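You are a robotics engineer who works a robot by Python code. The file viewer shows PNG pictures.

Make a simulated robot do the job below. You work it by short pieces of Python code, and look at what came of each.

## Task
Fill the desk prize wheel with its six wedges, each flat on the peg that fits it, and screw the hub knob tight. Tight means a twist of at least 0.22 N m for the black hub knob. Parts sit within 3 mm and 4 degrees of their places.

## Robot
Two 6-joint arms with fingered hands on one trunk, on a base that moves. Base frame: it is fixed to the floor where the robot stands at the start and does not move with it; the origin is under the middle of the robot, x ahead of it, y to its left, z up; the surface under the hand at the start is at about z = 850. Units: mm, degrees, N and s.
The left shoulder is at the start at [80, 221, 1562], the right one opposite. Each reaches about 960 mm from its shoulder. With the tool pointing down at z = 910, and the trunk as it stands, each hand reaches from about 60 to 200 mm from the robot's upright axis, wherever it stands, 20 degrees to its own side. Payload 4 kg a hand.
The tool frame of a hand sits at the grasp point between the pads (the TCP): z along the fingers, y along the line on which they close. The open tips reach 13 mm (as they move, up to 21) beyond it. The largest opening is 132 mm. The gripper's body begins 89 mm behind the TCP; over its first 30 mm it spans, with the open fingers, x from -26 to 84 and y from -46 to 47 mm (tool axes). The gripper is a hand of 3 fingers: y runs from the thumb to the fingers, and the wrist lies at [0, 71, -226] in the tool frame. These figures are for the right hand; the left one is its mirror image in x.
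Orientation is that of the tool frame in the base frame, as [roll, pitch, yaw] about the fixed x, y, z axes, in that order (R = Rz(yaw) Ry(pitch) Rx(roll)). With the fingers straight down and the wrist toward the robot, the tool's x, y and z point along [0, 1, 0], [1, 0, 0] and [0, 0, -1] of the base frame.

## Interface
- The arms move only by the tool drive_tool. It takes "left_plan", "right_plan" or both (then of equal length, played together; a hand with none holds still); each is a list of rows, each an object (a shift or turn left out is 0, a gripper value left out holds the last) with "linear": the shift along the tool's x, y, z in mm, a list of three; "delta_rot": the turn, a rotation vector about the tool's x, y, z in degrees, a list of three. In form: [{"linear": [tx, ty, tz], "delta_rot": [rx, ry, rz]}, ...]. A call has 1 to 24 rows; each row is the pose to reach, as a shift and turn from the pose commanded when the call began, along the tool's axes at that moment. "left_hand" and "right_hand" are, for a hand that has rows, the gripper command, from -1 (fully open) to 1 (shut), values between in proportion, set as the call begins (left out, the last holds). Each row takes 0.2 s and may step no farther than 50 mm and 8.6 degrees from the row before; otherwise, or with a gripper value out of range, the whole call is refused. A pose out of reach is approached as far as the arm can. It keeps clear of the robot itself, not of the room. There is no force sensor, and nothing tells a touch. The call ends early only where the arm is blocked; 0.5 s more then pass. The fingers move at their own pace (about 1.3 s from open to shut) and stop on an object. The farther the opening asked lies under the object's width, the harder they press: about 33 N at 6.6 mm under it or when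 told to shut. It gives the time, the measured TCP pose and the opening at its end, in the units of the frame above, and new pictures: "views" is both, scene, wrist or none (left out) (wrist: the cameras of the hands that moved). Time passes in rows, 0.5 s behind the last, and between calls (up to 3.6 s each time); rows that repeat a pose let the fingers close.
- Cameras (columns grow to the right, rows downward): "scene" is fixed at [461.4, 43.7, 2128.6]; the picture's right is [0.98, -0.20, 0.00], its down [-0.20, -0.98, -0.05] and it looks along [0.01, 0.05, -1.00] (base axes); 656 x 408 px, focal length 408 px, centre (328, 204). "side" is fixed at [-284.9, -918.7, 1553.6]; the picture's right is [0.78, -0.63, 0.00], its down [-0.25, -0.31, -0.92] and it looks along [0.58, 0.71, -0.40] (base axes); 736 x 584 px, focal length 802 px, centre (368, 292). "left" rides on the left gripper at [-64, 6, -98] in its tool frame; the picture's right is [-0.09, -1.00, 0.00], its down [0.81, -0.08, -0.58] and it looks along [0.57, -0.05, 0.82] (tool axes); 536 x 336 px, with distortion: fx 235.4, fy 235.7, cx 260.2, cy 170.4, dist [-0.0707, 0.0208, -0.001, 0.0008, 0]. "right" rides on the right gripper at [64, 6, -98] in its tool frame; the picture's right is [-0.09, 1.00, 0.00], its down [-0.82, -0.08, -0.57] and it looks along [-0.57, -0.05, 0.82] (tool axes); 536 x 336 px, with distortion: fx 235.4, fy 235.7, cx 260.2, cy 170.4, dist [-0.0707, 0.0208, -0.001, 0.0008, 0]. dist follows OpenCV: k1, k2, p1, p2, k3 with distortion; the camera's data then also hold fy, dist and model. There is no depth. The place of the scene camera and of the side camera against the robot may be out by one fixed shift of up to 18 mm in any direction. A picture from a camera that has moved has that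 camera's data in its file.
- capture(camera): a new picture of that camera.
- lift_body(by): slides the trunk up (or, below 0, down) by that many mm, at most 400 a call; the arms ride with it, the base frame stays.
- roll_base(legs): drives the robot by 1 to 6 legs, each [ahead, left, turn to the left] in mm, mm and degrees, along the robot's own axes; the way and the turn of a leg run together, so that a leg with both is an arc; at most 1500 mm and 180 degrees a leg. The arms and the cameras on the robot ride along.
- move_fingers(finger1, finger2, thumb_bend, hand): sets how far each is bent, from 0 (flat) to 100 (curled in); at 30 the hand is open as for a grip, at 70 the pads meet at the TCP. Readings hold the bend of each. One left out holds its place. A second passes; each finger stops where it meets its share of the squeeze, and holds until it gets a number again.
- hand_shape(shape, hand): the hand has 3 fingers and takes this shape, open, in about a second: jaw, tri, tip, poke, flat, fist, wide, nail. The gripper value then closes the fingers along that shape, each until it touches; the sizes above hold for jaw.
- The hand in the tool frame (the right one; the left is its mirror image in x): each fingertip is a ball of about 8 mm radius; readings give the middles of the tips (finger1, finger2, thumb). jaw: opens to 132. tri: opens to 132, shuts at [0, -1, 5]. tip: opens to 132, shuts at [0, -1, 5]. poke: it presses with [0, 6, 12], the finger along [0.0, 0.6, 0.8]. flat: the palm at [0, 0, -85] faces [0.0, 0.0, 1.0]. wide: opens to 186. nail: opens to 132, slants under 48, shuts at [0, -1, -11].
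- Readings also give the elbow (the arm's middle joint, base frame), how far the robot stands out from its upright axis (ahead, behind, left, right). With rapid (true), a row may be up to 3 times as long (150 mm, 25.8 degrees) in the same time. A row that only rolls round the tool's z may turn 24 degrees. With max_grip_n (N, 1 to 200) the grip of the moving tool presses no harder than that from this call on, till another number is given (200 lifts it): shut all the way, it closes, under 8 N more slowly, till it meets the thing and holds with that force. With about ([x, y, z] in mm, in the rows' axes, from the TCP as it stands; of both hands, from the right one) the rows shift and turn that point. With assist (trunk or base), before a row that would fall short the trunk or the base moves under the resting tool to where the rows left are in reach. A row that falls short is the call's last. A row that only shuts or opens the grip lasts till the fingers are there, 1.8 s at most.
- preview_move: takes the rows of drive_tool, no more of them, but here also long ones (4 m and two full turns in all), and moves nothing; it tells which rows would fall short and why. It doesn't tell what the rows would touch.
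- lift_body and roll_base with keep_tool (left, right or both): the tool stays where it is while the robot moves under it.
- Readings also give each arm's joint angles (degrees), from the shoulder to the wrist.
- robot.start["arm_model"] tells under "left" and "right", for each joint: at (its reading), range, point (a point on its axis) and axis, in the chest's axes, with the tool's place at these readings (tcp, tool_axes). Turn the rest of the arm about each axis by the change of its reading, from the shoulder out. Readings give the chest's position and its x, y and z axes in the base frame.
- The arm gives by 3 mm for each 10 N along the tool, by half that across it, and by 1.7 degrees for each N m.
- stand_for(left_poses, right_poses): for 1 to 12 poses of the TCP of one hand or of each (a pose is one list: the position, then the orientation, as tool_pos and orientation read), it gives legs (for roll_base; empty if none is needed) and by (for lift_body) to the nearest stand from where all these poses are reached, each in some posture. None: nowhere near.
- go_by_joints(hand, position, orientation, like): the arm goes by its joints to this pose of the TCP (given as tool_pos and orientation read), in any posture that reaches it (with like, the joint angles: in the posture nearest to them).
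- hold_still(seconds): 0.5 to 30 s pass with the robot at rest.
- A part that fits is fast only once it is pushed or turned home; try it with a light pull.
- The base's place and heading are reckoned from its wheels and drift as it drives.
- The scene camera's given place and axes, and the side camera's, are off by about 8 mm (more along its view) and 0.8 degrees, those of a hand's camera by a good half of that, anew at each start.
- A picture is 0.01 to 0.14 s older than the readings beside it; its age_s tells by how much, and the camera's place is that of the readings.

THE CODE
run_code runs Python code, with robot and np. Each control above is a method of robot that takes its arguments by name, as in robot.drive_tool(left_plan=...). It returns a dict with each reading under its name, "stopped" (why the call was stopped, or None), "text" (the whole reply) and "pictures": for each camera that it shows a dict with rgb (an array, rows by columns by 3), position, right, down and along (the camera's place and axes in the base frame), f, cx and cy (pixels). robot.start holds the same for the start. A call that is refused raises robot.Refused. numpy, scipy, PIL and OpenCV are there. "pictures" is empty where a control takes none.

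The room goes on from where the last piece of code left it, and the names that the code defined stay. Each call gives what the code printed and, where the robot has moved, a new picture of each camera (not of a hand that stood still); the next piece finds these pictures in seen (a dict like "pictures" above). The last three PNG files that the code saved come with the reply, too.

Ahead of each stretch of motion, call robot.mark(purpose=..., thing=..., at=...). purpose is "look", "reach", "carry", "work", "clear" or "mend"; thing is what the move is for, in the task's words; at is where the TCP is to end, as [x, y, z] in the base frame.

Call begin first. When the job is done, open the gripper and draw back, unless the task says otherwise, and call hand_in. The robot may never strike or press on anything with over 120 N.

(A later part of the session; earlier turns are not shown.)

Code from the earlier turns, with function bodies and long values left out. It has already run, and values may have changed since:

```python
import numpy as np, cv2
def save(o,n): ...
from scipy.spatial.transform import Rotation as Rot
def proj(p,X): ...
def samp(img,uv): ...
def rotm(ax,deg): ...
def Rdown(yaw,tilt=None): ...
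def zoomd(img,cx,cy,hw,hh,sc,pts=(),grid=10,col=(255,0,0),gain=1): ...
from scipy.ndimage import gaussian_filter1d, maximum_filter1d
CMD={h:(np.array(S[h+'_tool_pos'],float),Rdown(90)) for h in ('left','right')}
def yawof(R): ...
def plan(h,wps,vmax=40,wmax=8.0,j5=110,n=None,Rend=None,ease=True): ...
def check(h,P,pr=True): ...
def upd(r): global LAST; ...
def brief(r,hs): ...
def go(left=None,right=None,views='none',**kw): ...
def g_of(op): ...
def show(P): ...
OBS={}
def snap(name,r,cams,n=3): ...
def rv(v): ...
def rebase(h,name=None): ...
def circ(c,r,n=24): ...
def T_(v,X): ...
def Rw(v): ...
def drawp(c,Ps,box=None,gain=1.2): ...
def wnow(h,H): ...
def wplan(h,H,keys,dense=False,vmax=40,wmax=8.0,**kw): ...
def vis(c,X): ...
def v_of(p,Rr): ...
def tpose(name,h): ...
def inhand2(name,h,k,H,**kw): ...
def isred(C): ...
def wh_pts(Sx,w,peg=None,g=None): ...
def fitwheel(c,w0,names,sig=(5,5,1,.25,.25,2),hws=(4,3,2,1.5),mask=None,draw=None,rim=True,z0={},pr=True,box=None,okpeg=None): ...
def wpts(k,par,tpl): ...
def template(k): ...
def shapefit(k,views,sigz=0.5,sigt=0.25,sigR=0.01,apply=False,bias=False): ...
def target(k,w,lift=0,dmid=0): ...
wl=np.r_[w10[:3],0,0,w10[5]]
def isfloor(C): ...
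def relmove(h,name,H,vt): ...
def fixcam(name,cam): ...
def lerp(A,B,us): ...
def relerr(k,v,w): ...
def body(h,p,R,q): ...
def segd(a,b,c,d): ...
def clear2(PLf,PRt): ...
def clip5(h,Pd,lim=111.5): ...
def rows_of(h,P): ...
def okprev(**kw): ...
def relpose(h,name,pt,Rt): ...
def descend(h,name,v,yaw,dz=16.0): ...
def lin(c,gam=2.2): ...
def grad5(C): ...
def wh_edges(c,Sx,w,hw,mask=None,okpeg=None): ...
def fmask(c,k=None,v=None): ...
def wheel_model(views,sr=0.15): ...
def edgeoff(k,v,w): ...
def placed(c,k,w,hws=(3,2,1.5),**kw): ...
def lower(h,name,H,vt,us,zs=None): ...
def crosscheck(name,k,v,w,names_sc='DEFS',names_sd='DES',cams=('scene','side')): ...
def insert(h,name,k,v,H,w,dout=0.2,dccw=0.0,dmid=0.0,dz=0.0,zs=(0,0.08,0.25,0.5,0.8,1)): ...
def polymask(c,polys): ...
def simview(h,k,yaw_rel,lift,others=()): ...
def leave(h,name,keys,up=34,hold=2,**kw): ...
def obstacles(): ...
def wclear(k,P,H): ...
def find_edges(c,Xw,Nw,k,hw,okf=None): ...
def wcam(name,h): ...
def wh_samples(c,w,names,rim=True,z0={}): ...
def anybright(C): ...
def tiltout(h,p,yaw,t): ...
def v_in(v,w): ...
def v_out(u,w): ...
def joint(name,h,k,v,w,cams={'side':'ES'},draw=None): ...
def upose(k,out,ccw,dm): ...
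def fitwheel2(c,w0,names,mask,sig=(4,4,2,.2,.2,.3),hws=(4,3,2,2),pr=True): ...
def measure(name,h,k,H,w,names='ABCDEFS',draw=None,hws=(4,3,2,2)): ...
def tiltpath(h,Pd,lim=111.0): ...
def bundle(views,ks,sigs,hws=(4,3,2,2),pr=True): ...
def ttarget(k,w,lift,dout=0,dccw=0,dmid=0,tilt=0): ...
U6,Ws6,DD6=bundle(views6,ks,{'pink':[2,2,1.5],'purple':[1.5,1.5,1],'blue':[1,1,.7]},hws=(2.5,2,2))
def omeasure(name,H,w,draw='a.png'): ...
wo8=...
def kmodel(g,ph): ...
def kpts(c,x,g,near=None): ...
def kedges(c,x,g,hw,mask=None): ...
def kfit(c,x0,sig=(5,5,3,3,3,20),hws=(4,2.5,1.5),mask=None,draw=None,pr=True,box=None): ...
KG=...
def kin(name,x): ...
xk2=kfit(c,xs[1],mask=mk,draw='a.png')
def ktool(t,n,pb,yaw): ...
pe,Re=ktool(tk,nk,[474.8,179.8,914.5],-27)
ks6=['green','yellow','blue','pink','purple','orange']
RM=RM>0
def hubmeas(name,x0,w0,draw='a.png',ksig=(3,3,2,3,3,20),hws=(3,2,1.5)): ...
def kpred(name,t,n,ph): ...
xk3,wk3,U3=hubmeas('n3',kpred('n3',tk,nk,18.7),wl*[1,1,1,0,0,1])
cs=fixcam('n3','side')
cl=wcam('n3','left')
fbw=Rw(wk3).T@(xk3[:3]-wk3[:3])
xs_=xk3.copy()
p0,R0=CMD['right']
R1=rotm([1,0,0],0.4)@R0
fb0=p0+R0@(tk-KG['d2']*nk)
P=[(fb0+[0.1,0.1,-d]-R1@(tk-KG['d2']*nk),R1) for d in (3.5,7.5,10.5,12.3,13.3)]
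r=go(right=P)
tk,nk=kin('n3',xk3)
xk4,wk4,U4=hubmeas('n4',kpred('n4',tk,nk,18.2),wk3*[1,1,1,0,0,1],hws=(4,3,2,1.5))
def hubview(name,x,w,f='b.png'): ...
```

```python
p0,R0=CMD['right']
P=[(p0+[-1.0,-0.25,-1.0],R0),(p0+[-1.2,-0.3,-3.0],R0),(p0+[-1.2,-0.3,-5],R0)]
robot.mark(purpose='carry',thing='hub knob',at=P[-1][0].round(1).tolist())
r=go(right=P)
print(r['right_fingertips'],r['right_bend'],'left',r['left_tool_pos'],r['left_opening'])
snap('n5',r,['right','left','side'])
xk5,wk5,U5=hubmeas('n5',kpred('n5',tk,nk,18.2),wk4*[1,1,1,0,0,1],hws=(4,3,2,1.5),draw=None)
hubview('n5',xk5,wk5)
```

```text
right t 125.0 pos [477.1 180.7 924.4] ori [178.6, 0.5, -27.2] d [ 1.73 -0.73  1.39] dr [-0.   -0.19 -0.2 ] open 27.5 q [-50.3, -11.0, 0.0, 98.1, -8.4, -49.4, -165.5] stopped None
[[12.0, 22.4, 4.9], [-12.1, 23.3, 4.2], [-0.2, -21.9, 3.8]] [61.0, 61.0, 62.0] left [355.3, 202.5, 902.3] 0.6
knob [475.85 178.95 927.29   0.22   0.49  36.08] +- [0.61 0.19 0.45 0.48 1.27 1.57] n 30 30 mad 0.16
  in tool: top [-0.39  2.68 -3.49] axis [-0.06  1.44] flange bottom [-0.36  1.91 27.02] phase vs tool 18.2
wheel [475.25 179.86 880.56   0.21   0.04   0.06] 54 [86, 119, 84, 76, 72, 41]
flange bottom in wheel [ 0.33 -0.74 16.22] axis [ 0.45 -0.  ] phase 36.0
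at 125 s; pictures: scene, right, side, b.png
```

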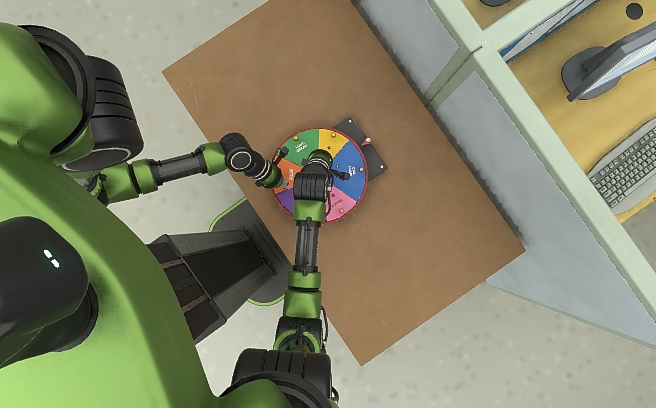

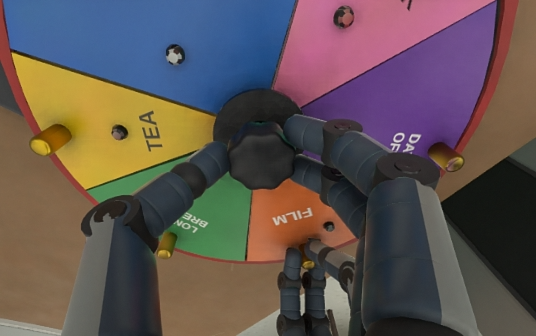

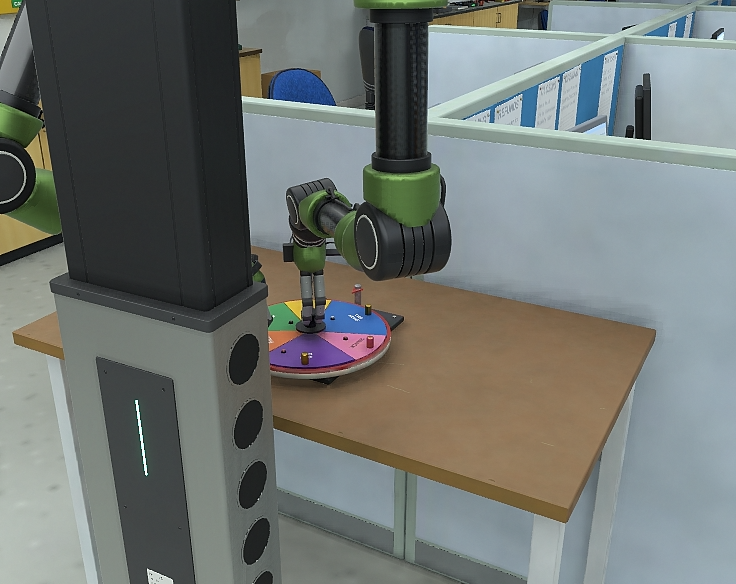

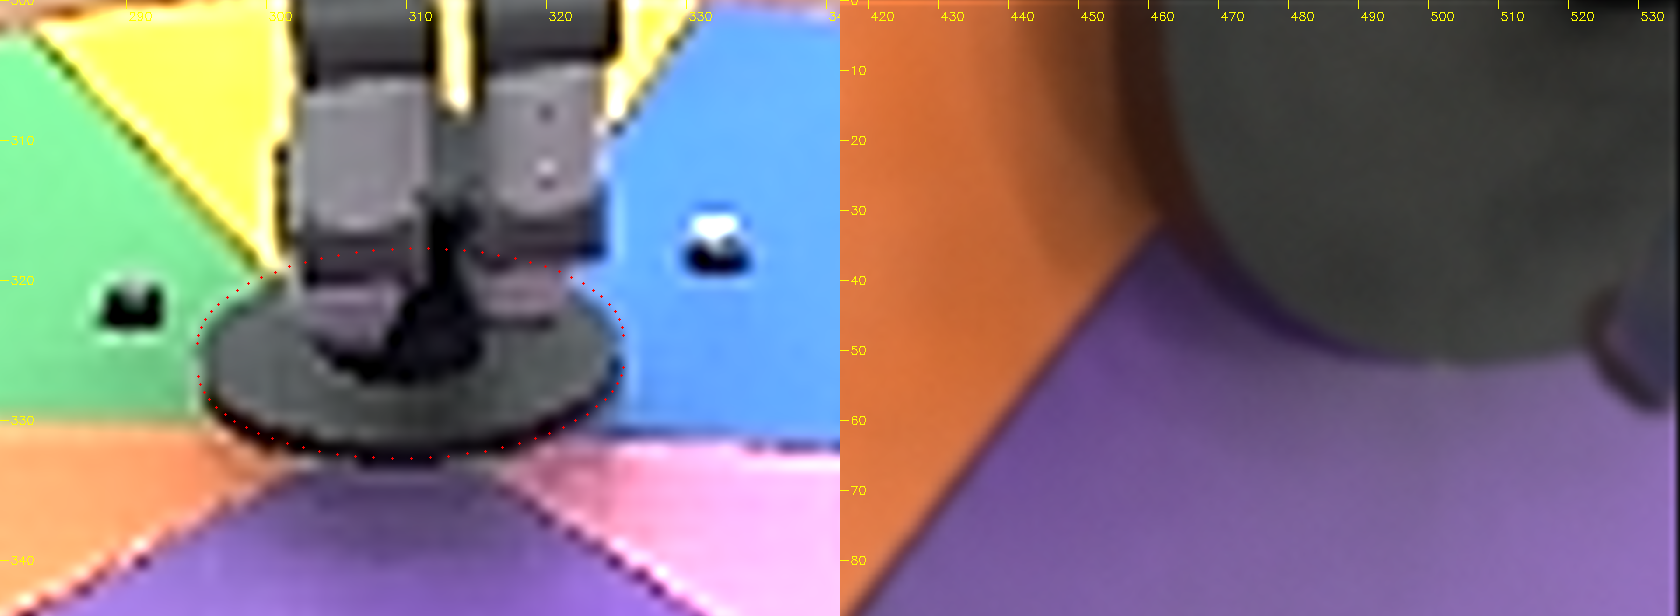

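```python
p0,R0=CMD['right']
P=[(p0+[-0.2,0.4,-1.6],R0),(p0+[-0.2,0.5,-3.6],R0),(p0+[-0.2,0.5,-5.5],R0)]
robot.mark(purpose='carry',thing='hub knob',at=P[-1][0].round(1).tolist())
r=go(right=P)
print(r['right_fingertips'],r['right_bend'],'left',r['left_tool_pos'],r['left_opening'])
snap('n6',r,['right','left','side'])
xk6,wk6,U6_=hubmeas('n6',kpred('n6',tk,nk,18.2),wk5*[1,1,1,0,0,1],hws=(4,3,2,1.5),draw=None)
hubview('n6',xk6,wk6)
```

```text
right t 126.0 pos [477.5 182.3 919.6] ori [178.5, 0.5, -27.1] d [2.33 0.37 2.09] dr [-0.09 -0.15 -0.1 ] open 27.9 q [-50.4, -10.8, 0.0, 97.4, -8.6, -48.8, -165.4] stopped None
[[12.0, 22.4, 4.9], [-12.1, 23.3, 4.2], [-0.2, -21.9, 3.8]] [61.0, 61.0, 62.0] left [355.4, 202.4, 902.3] 0.6
knob [475.55 179.94 924.55   0.55  -0.04  35.65] +- [0.48 0.22 0.37 0.5  0.98 1.45] n 32 30 mad 0.15
  in tool: top [-0.53  2.84 -3.92] axis [-0.34  1.94] flange bottom [-0.35  1.8  26.58] phase vs tool 17.7
wheel [475.23 180.17 880.09   0.19   0.05   0.04] 52 [86, 117, 76, 76, 73, 42]
flange bottom in wheel [ 0.33  0.11 13.95] axis [-0.09 -0.36] phase 35.6
at 126 s; pictures: scene, side, b.png
```

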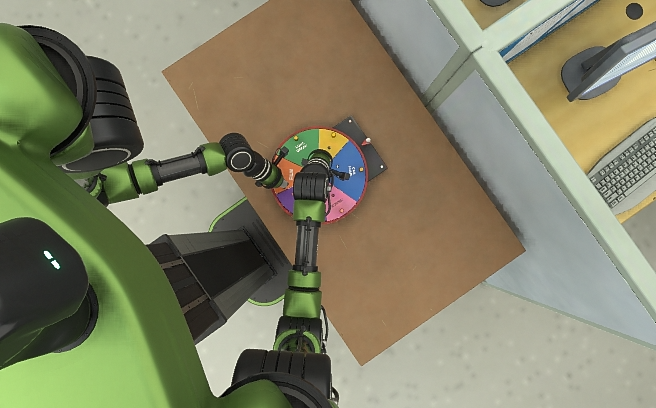

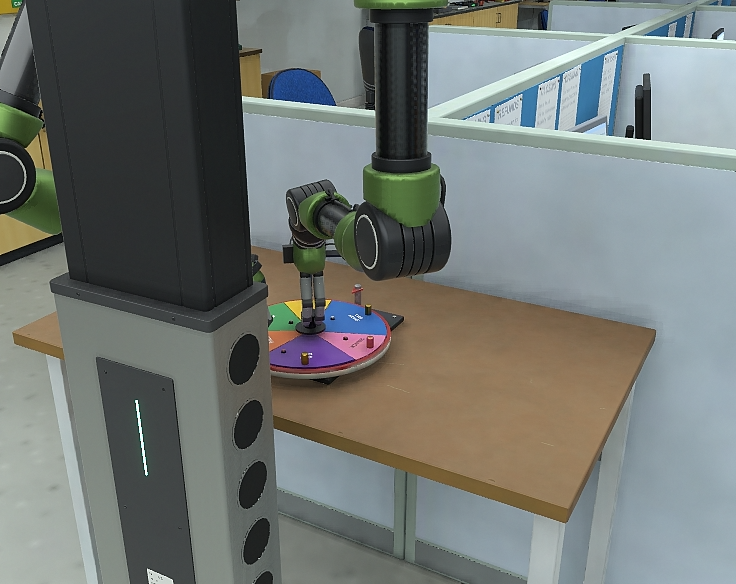

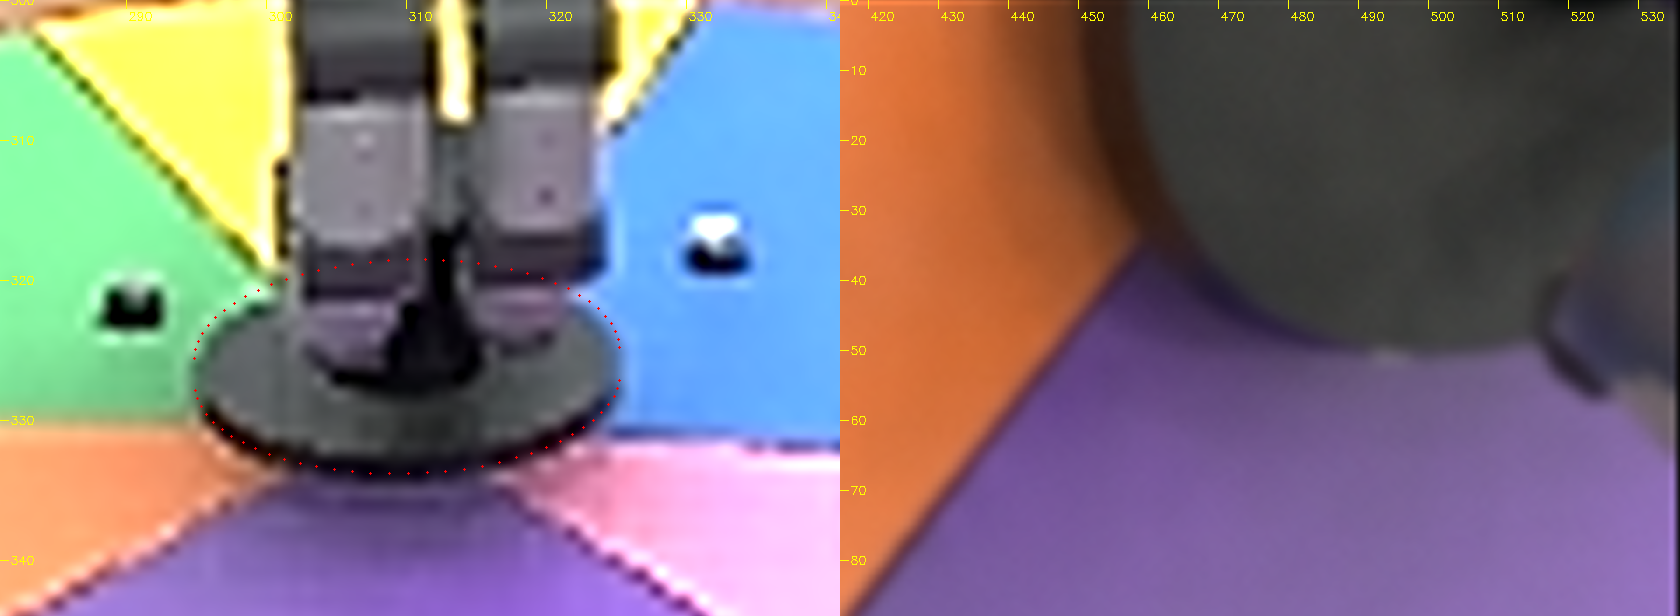

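```python
tk,nk=kin('n6',xk6)
p0,R0=CMD['right']; ax0=p0+R0@(tk-9*nk)
def orbit(p0,R0,ax,angs,dz=0):
    return [(np.r_[ax[:2],0]+rotm([0,0,1],a)@(p0-np.r_[ax[:2],0])+[0,0,dz*a/angs[-1]],rotm([0,0,1],a)@R0) for a in angs]
angs=-np.cumsum([4,7.5]+[8.4]*11+[5,2.5]); print(angs[-1]-27)
P=orbit(p0,R0,ax0,angs,-0.3); check('right',P)
if okprev(right=P):
    robot.mark(purpose='work',thing='hub knob',at=P[-1][0].round(1).tolist())
    r=go(right=P)
    print(r['right_fingertips'],r['right_bend'],'left',r['left_tool_pos'],r['left_opening'],r['left_fingertips'])
    snap('n7',r,['right','left','side','scene'])
    xk7,wk7,U7=hubmeas('n7',kpred('n7',tk,nk,17.7),wk6*[1,1,1,0,0,1],hws=(4,3,2,1.5))
    hubview('n7',xk7,wk7)
```

```text
in tool: top [-0.53  2.84 -3.92] axis [-0.34  1.94] flange bottom [-0.35  1.8  26.58] phase vs tool 17.7
-138.40000000000003
right 15 rows; qmin [ -59.  -10.   82.  -38. -109. -159.] qmax [-51.   4.  97. -12. -50. -55.] err 0.0 tilt 1.6 end [ -57.    4.   82.  -31. -109.  -55.] dq [ 1.  1.  2.  6.  5. 11.]
right t 129.5 pos [477.1 177.5 920.5] ori [178.7, 0.5, -138.3] d [2.25 0.05 3.29] dr [-0.25  0.    0.1 ] open 28.4 q [-56.9, 3.9, 0.0, 82.0, -31.4, -109.2, -55.4] stopped None
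[[12.0, 22.4, 4.9], [-12.1, 23.3, 4.2], [-0.2, -21.9, 3.8]] [62.0, 61.0, 62.0] left [355.3, 202.4, 902.3] 0.6 [[-12.5, 9.9, 4.4], [12.0, 5.1, 4.1], [-0.8, -6.6, 2.7]]
knob [475.39 180.11 924.17   0.06  -0.39  15.76] +- [0.58 0.63 0.59 1.38 1.13 1.57] n 29 27 mad 0.20
  in tool: top [-0.49  2.18 -4.06] axis [-0.2   1.56] flange bottom [-0.38  1.35 26.45] phase vs tool 19.0
wheel [476.05 180.55 880.29  -0.04  -0.07   0.13] 48 [58, 38, 139, 114, 49, 63]
flange bottom in wheel [-0.43 -0.42 13.35] axis [-0.32 -0.1 ] phase 15.6
at 129 s; pictures: scene, right, side, a.png, b.png
```

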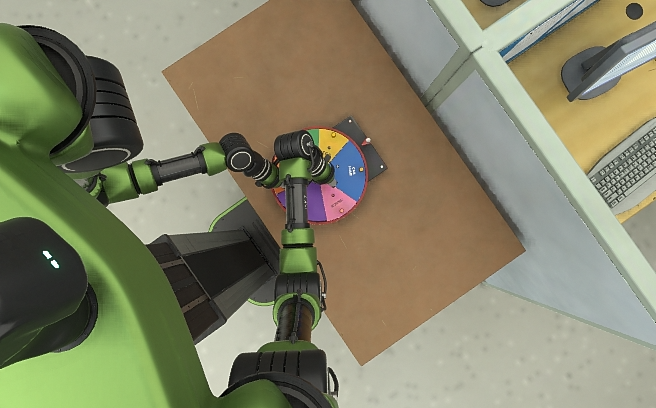

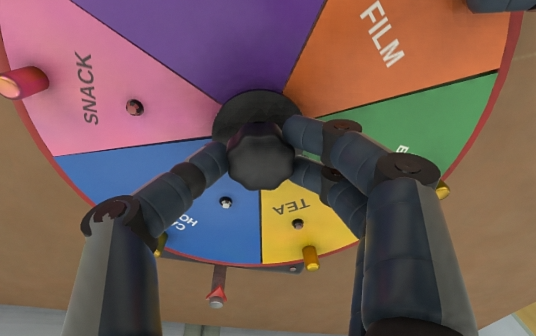

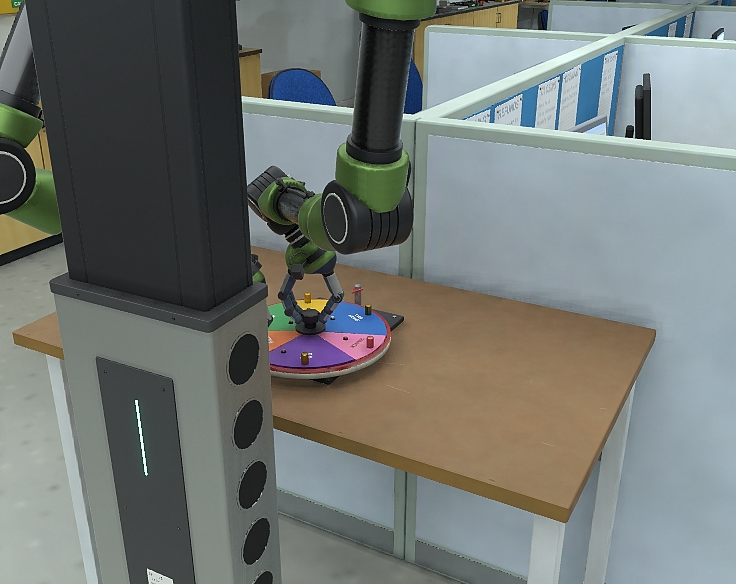

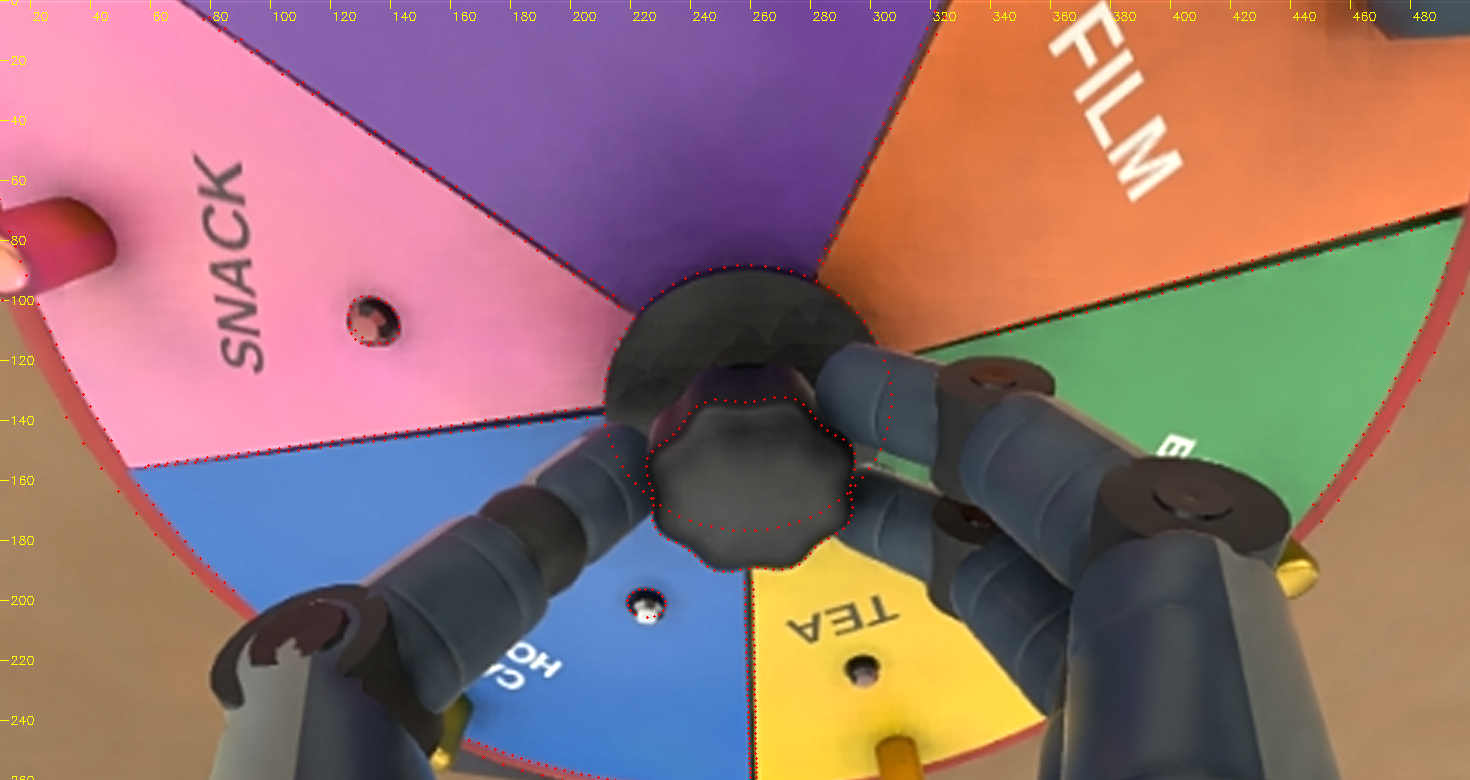

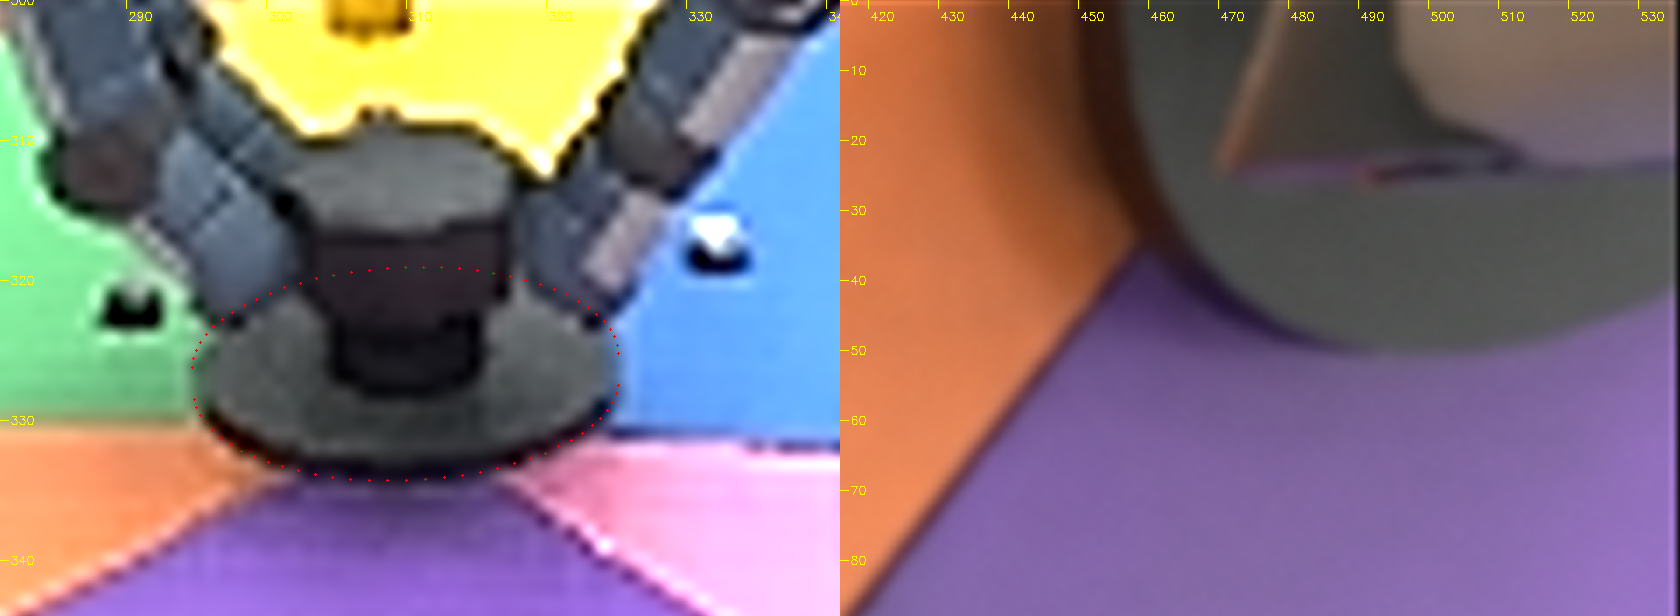

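```python
def edge1(img,a,b,n=200,pol=1):
    a=np.array(a,float);b=np.array(b,float); t=np.linspace(0,1,n); L=np.linalg.norm(b-a); d=(b-a)/L; q=np.array([-d[1],d[0]])
    I=np.mean([(samp(img,a+t[:,None]*(b-a)+k*q).max(1)/255)**2.2 for k in(-1,0,1)],0); g=np.gradient(gaussian_filter1d(I,n/L*0.5))*pol
    j=g.argmax(); w=np.clip(g-0.5*g[j],0,None)*(np.abs(t-t[j])*L<3); return a+(b-a)*(t*w).sum()/w.sum()
def gauge(name,pr=True):
    img=OBS[name]['left']['rgb']; c=wcam('n6','left')
    E=[edge1(img,(475,y),(425,y)) for y in (4,10,16,22)]; B=[edge1(img,(x,38),(x,65)) for x in (490,496,502)]
    ref=[edge1(img,(300,5),(300,40),pol=1)[1],edge1(img,(390,160),(360,130),pol=1)[0]]
    if pr: print(name,'left edge',np.array([e[0] for e in E]),'mean %.2f'%np.mean([e[0] for e in E]),'bottom',np.array([b[1] for b in B]),'ref',np.array(ref))
    return np.mean([e[0] for e in E])
for n_ in ('n4','n5','n6','n7'): gauge(n_)
cl=wcam('n6','left')
for z in (14,13,7.5):
    U_=proj(cl,circ(wo8[:3]+[0,0,z],28,720)); print(z,[round(U_[(np.abs(U_[:,1]-y)<0.5)&(U_[:,0]<480),0].mean(),2) for y in (4,10,16,22)],U_[:,1].max().round(2))
U_=proj(cl,circ(wo8[:3]+[0.5,0,14],28,720)); print('x+.5',[round(U_[(np.abs(U_[:,1]-y)<0.5)&(U_[:,0]<480),0].mean(),2) for y in (4,10,16,22)],U_[:,1].max().round(2))
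U_=proj(cl,circ(wo8[:3]+[0,0.5,14],28,720)); print('y+.5',[round(U_[(np.abs(U_[:,1]-y)<0.5)&(U_[:,0]<480),0].mean(),2) for y in (4,10,16,22)],U_[:,1].max().round(2))
save(np.hstack([zoomd(fixcam(n_,'side'),310,328,20,12,22,gain=1.8,grid=5) for n_ in('n6','n7')]),'a.png')
```

```text
n4 left edge [467.36 468.34 468.82 467.79] mean 468.07 bottom [44.28 46.62 48.27] ref [ 20.63 373.15]
n5 left edge [441.27 444.13 446.35 440.23] mean 442.99 bottom [51.7 52.3 52.3] ref [ 20.54 373.13]
n6 left edge [437.55 437.04 437.02 446.45] mean 439.51 bottom [50.67 50.49 51.06] ref [ 20.45 373.04]
n7 left edge [435.71 435.58 435.06 435.12] mean 435.37 bottom [50.91 50.88 50.9 ] ref [ 20.41 373.07]
14 [np.float64(455.36), np.float64(456.07), np.float64(457.26), np.float64(459.09)] 48.95
13 [np.float64(453.44), np.float64(454.1), np.float64(455.32), np.float64(457.24)] 48.92
7.5 [np.float64(443.51), np.float64(444.15), np.float64(445.39), np.float64(447.23)] 48.74
x+.5 [np.float64(456.6), np.float64(457.38), np.float64(458.7), np.float64(460.63)] 47.97
y+.5 [np.float64(454.84), np.float64(455.58), np.float64(456.9), np.float64(458.93)] 48.09
at 129 s; pictures: a.png
```

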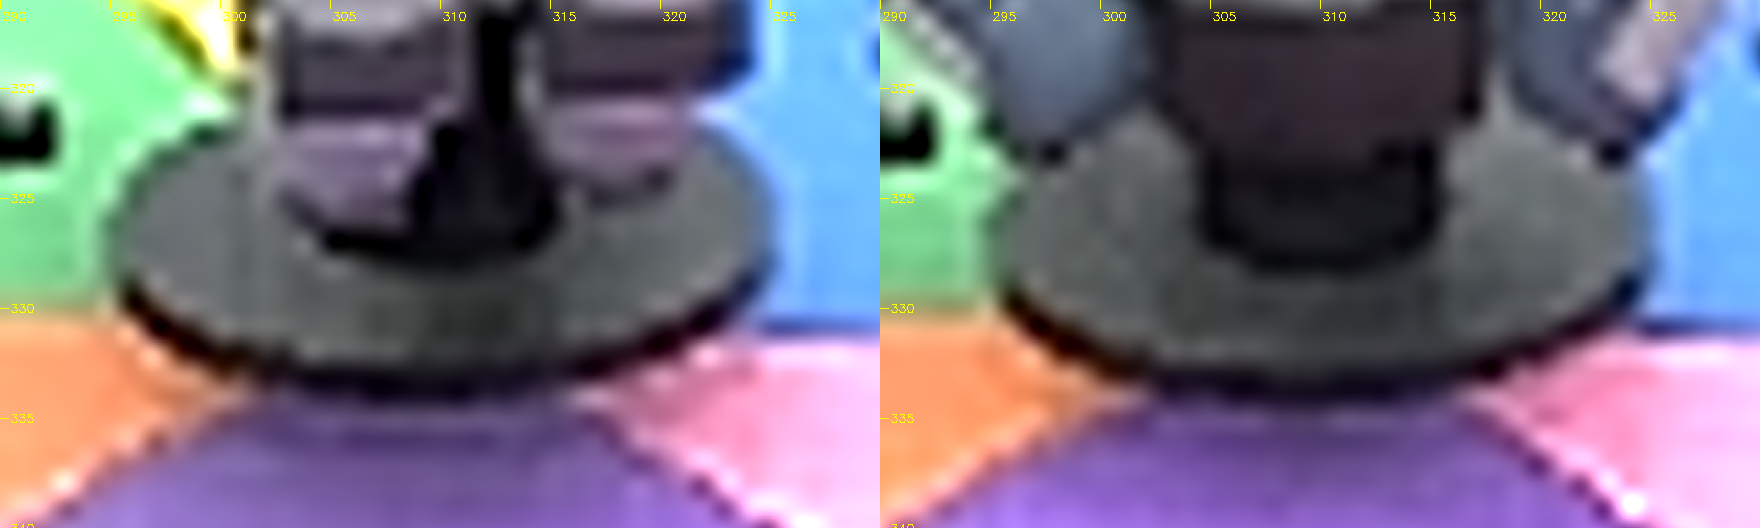

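```python
def edge1(img,a,b,ch,pol=1,n=250):
    a=np.array(a,float);b=np.array(b,float); t=np.linspace(0,1,n); L=np.linalg.norm(b-a); d=(b-a)/L; q=np.array([-d[1],d[0]])
    C=np.mean([samp(img,a+t[:,None]*(b-a)+k*q) for k in(-1,0,1)],0); I=ch(C); g=np.gradient(gaussian_filter1d(I,n/L*0.5))*pol
    j=g.argmax(); w=np.clip(g-0.5*g[j],0,None)*(np.abs(t-t[j])*L<3); return a+(b-a)*(t*w).sum()/w.sum()
def gauge(name,pr=True):
    img=OBS[name]['left']['rgb']; lr=lambda C:np.log(C[:,0]+5); lb=lambda C:np.log(C[:,2]+5)
    E=np.array([edge1(img,(472,y),(428,y),lr)[0] for y in (4,10,16,22)]); T=np.array([edge1(img,(e+1,y),(e+12,y),lb)[0] for e,y in zip(E,(4,10,16,22))])
    B=np.array([edge1(img,(x,38),(x,65),lb)[1] for x in (490,496,502)])
    ref=np.array([edge1(img,(300,5),(300,40),lr)[1],edge1(img,(372,140),(400,140),lb)[0]])
    if pr: print(name,'lower edge %.2f'%E.mean(),E,'upper edge %.2f'%T.mean(),'bottom',B,'ref',ref)
    return E.mean(),T.mean()
for n_ in ('n4','n5','n6','n7'): gauge(n_)
save(np.hstack([zoomd(wcam(n_,'left'),465,30,35,30,12,gain=2.0,grid=5) for n_ in('n6','n7')]),'a.png')
```

```text
n4 lower edge 468.90 [467.93 469.   469.74 468.92] upper edge 477.77 bottom [43.45 45.89 47.63] ref [ 19.66 379.01]
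n5 lower edge 455.87 [455.03 455.38 455.93 457.16] upper edge 463.12 bottom [51.14 51.66 51.65] ref [ 19.59 379.01]
n6 lower edge 451.52 [450.37 450.8  451.63 453.3 ] upper edge 458.32 bottom [50.07 49.91 50.42] ref [ 19.53 378.83]
n7 lower edge 450.76 [449.76 450.01 450.79 452.5 ] upper edge 457.47 bottom [50.52 50.35 50.38] ref [ 19.4  378.87]
at 129 s; pictures: a.png
```

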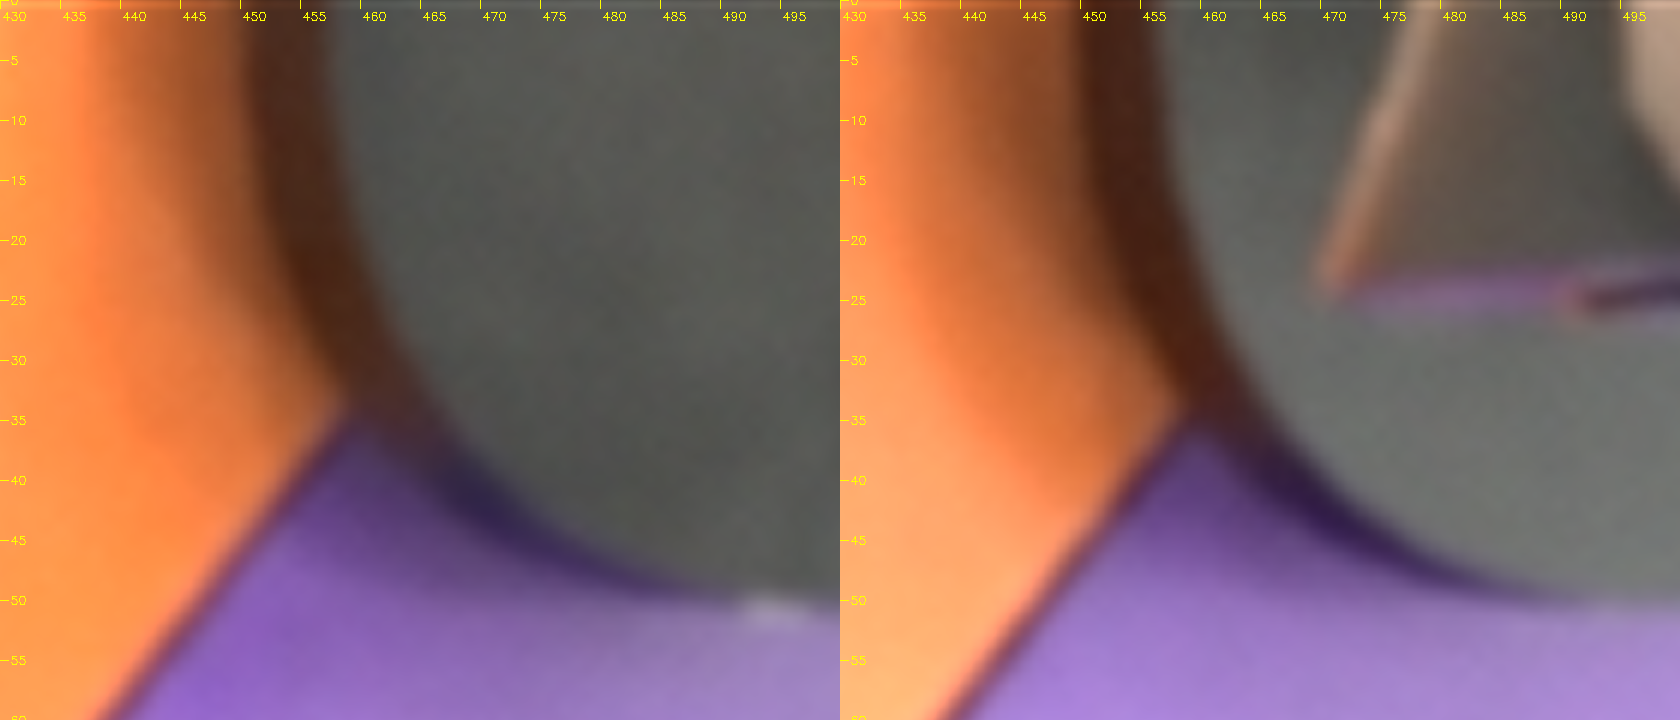

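```python
AB=np.array([0,1.7,5.0])
def roll(angs,shift=(0,0,0),Rfix=None,hold=1,ns=1,**kw):
    """turn about the knob's axis by the given steps (+ = clockwise from above); the base-frame shift and levelling ride on the first ns steps"""
    p0,R0=CMD['right']; cum=np.cumsum(angs); rows=[dict(linear=[0,0,0],delta_rot=[0,0,0])]*hold
    E=np.zeros(3) if Rfix is None else Rot.from_matrix(R0.T@Rfix).as_rotvec()
    for i,a in enumerate(cum):
        u=min(1,(i+1)/ns); Rr=Rot.from_rotvec(E*u)*Rot.from_rotvec([0,0,np.radians(a)]); lin=R0.T@np.array(shift,float)*u
        rows.append(dict(linear=lin.round(4).tolist(),delta_rot=np.degrees(Rr.as_rotvec()).round(4).tolist()))
    R1=R0@Rr.as_matrix(); pe=p0+R0@(AB+lin)-R1@AB
    if kw.pop('dry',False): return robot.preview_move(right_plan=rows,about=AB.tolist())['text']
    robot.mark(purpose='work',thing='hub knob',at=pe.round(1).tolist())
    r=robot.drive_tool(right_plan=rows,about=AB.tolist(),**kw); upd(r); CMD['right']=(pe,R1)
    if r['stopped']: print('STOP',r['text'])
    brief(r,{'right':0}); return r
p0,R0=CMD['right']; y0=yawof(R0); print(y0)
tot=-24.5-y0
angs=-np.r_[4,8,np.array([18,23,23,21,12,5])*(tot-12)/102]
print(roll(angs,shift=(0,0,4.4),Rfix=Rdown(y0),ns=2,dry=True))
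try:
    r=roll(angs,shift=(0,0,4.4),Rfix=Rdown(y0),ns=2,right_hand=g_of(45))
    print(r['right_fingertips'],r['right_bend'],'left',r['left_tool_pos'],r['left_opening'])
    snap('n8',r,['right','left','side']); gauge('n8')
    xk8,wk8,U8=hubmeas('n8',xk7*[1,1,1,0,0,1],wk7*[1,1,1,0,0,1],hws=(4,3,2,1.5))
except robot.Refused as e: print('refused',e)
```

```text
-138.4042792519359
every row is in reach
right fingertips at the last pose, as now bent (base frame): [[478.0, 155.0, 917.0], [456.0, 164.0, 917.0], [485.0, 199.0, 918.0]]
right t 132.7 pos [477.7 180.5 922.1] ori [179.8, 0.0, -24.9] d [3.32 0.1  0.45] dr [-0.18  0.08 -0.4 ] open 45.6 q [-50.5, -11.8, 0.0, 98.3, -7.8, -47.3, -167.9] stopped None
[[12.0, 29.7, 4.2], [-11.8, 29.3, 4.8], [0.4, -30.9, 4.2]] [57.0, 57.0, 56.0] left [355.4, 202.7, 902.2] 0.5
n8 lower edge 451.01 [449.98 450.52 450.92 452.61] upper edge 457.91 bottom [51.27 50.9  50.89] ref [ 19.65 379.14]
knob [476.27 179.6  925.08   0.24   0.17  15.35] +- [0.23 0.17 0.25 0.38 0.48 0.88] n 48 40 mad 0.11
  in tool: top [-0.76  1.58 -2.4 ] axis [0.29 0.4 ] flange bottom [-0.91  1.37 28.12] phase vs tool 40.2
wheel [475.85 179.61 881.07   0.14   0.09   0.01] 54 [89, 121, 80, 78, 71, 43]
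flange bottom in wheel [ 0.3   0.15 13.49] axis [ 0.08 -0.1 ] phase 15.3
at 133 s; pictures: scene, right, side, a.png
```

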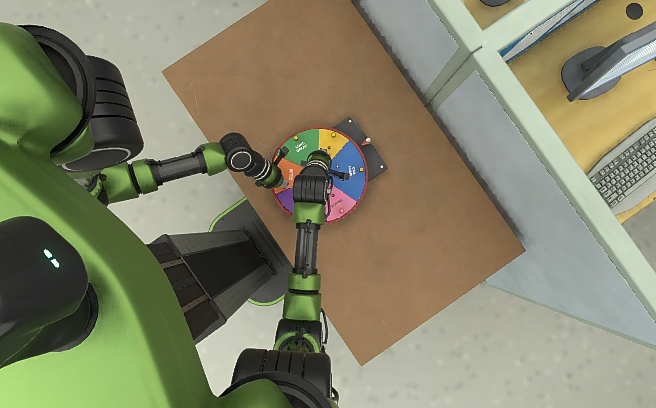

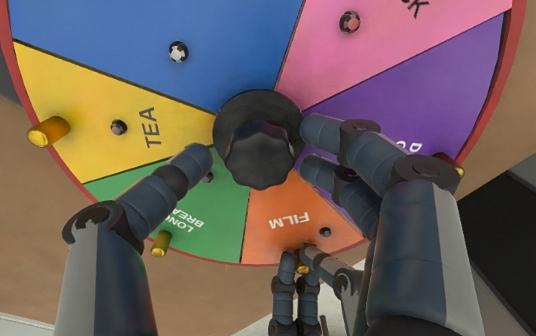

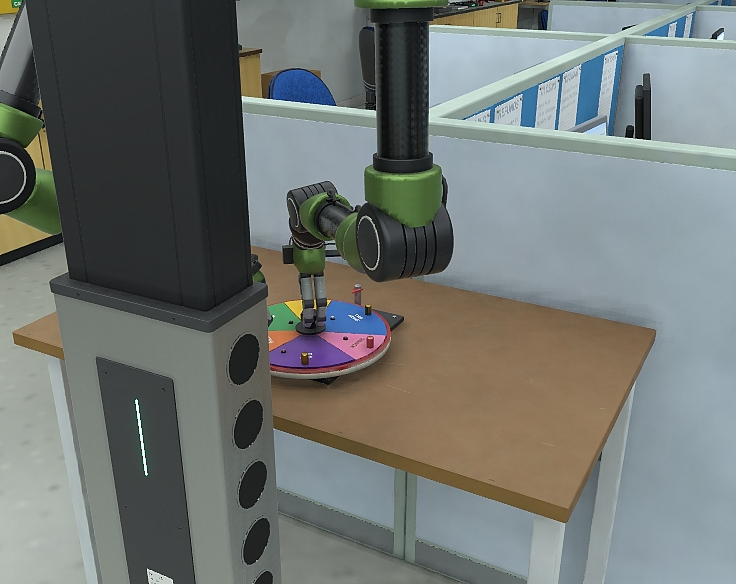

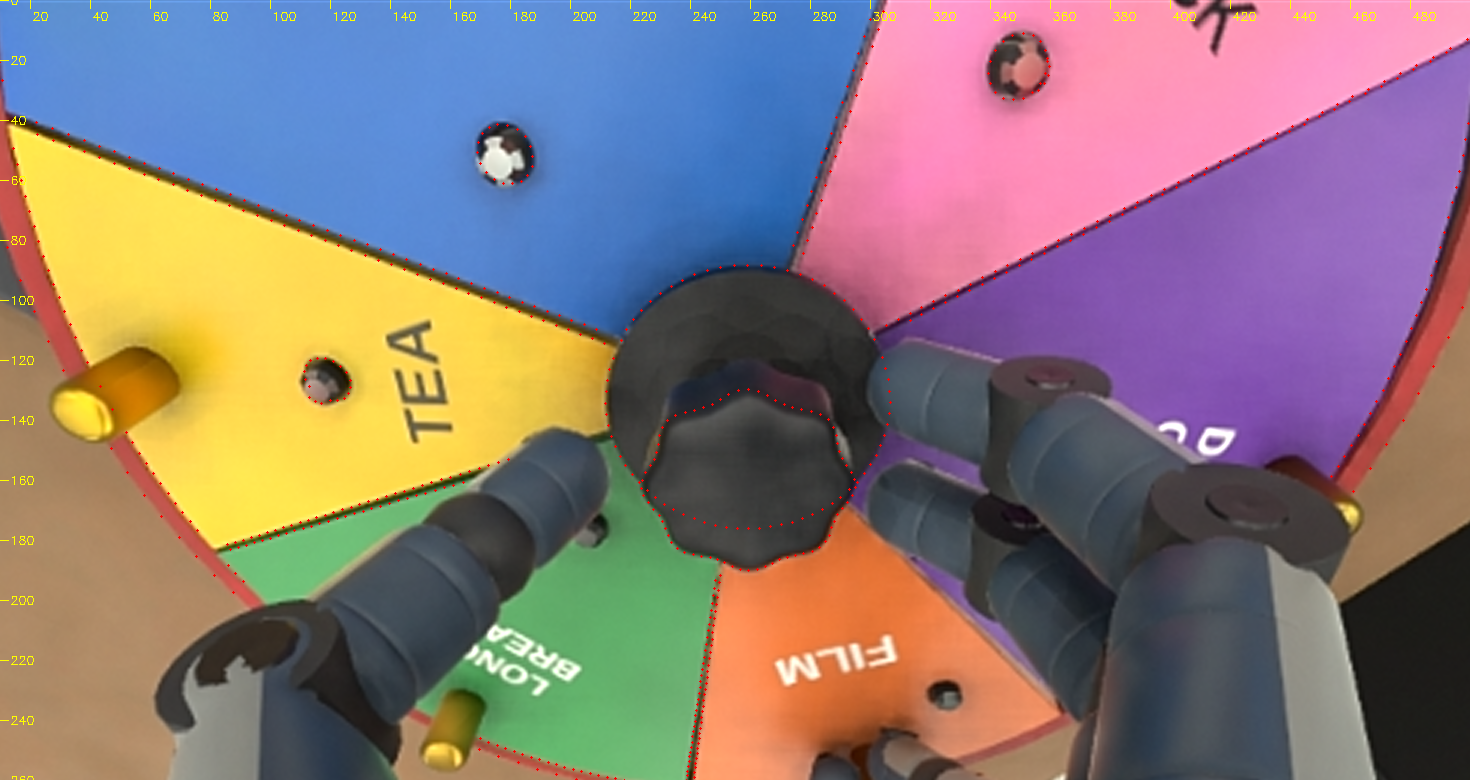

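```python
FW=np.array([7,15,20,21,21,19,12,5.]); BK=-np.array([8,20,24,24,23,15,6.])
t=roll(FW,shift=(-0.2,0,0),dry=True); print(t)
if 'every row is in reach' in t:
    r=roll(FW,shift=(-0.2,0,0),right_hand=1,max_grip_n=14)
    print(r['right_fingertips'],r['right_bend'],'left',r['left_tool_pos'],r['left_opening'])
    snap('n9',r,['right','left','side']); gauge('n9')
    x_=xk8.copy(); x_[5]=(x_[5]-120)%45
    xk9,wk9,U9=hubmeas('n9',x_,wk7*[1,1,1,0,0,1],hws=(4,3,2,1.5)); print('expected phase',x_[5])
```

```text
every row is in reach
right fingertips at the last pose, as now bent (base frame): [[449.0, 195.0, 917.0], [469.0, 209.0, 917.0], [494.0, 152.0, 918.0]]
right t 135.7 pos [475.9 177.8 921.5] ori [-180.0, -0.1, -144.6] d [ 1.44  0.33 -0.15] dr [-0.06  0.08 -0.1 ] open 29.0 q [-56.7, 5.6, 0.0, 79.9, -29.8, -113.1, -50.2] stopped None
[[11.7, 22.5, 4.6], [-11.4, 21.7, 4.9], [0.0, -21.7, 3.1]] [62.0, 61.0, 62.0] left [355.4, 202.7, 902.2] 0.6
n9 lower edge 450.18 [449.   449.46 450.03 452.21] upper edge 456.78 bottom [51.3  51.06 50.84] ref [ 19.69 379.14]
knob [474.63 179.91 924.23   0.05  -0.64  33.05] +- [0.36 0.28 0.36 0.61 0.75 1.23] n 32 31 mad 0.13
  in tool: top [-0.12  1.96 -3.14] axis [0.57 0.35] flange bottom [-0.43  1.77 27.38] phase vs tool 42.7
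wheel [475.53 180.43 880.31   0.02  -0.     0.06] 45 [66, 21, 120, 130, 55, 62]
flange bottom in wheel [-0.56 -0.49 13.4 ] axis [-0.64 -0.03] phase 33.0
expected phase 30.346079143922978
at 136 s; pictures: scene, right, side, a.png
```

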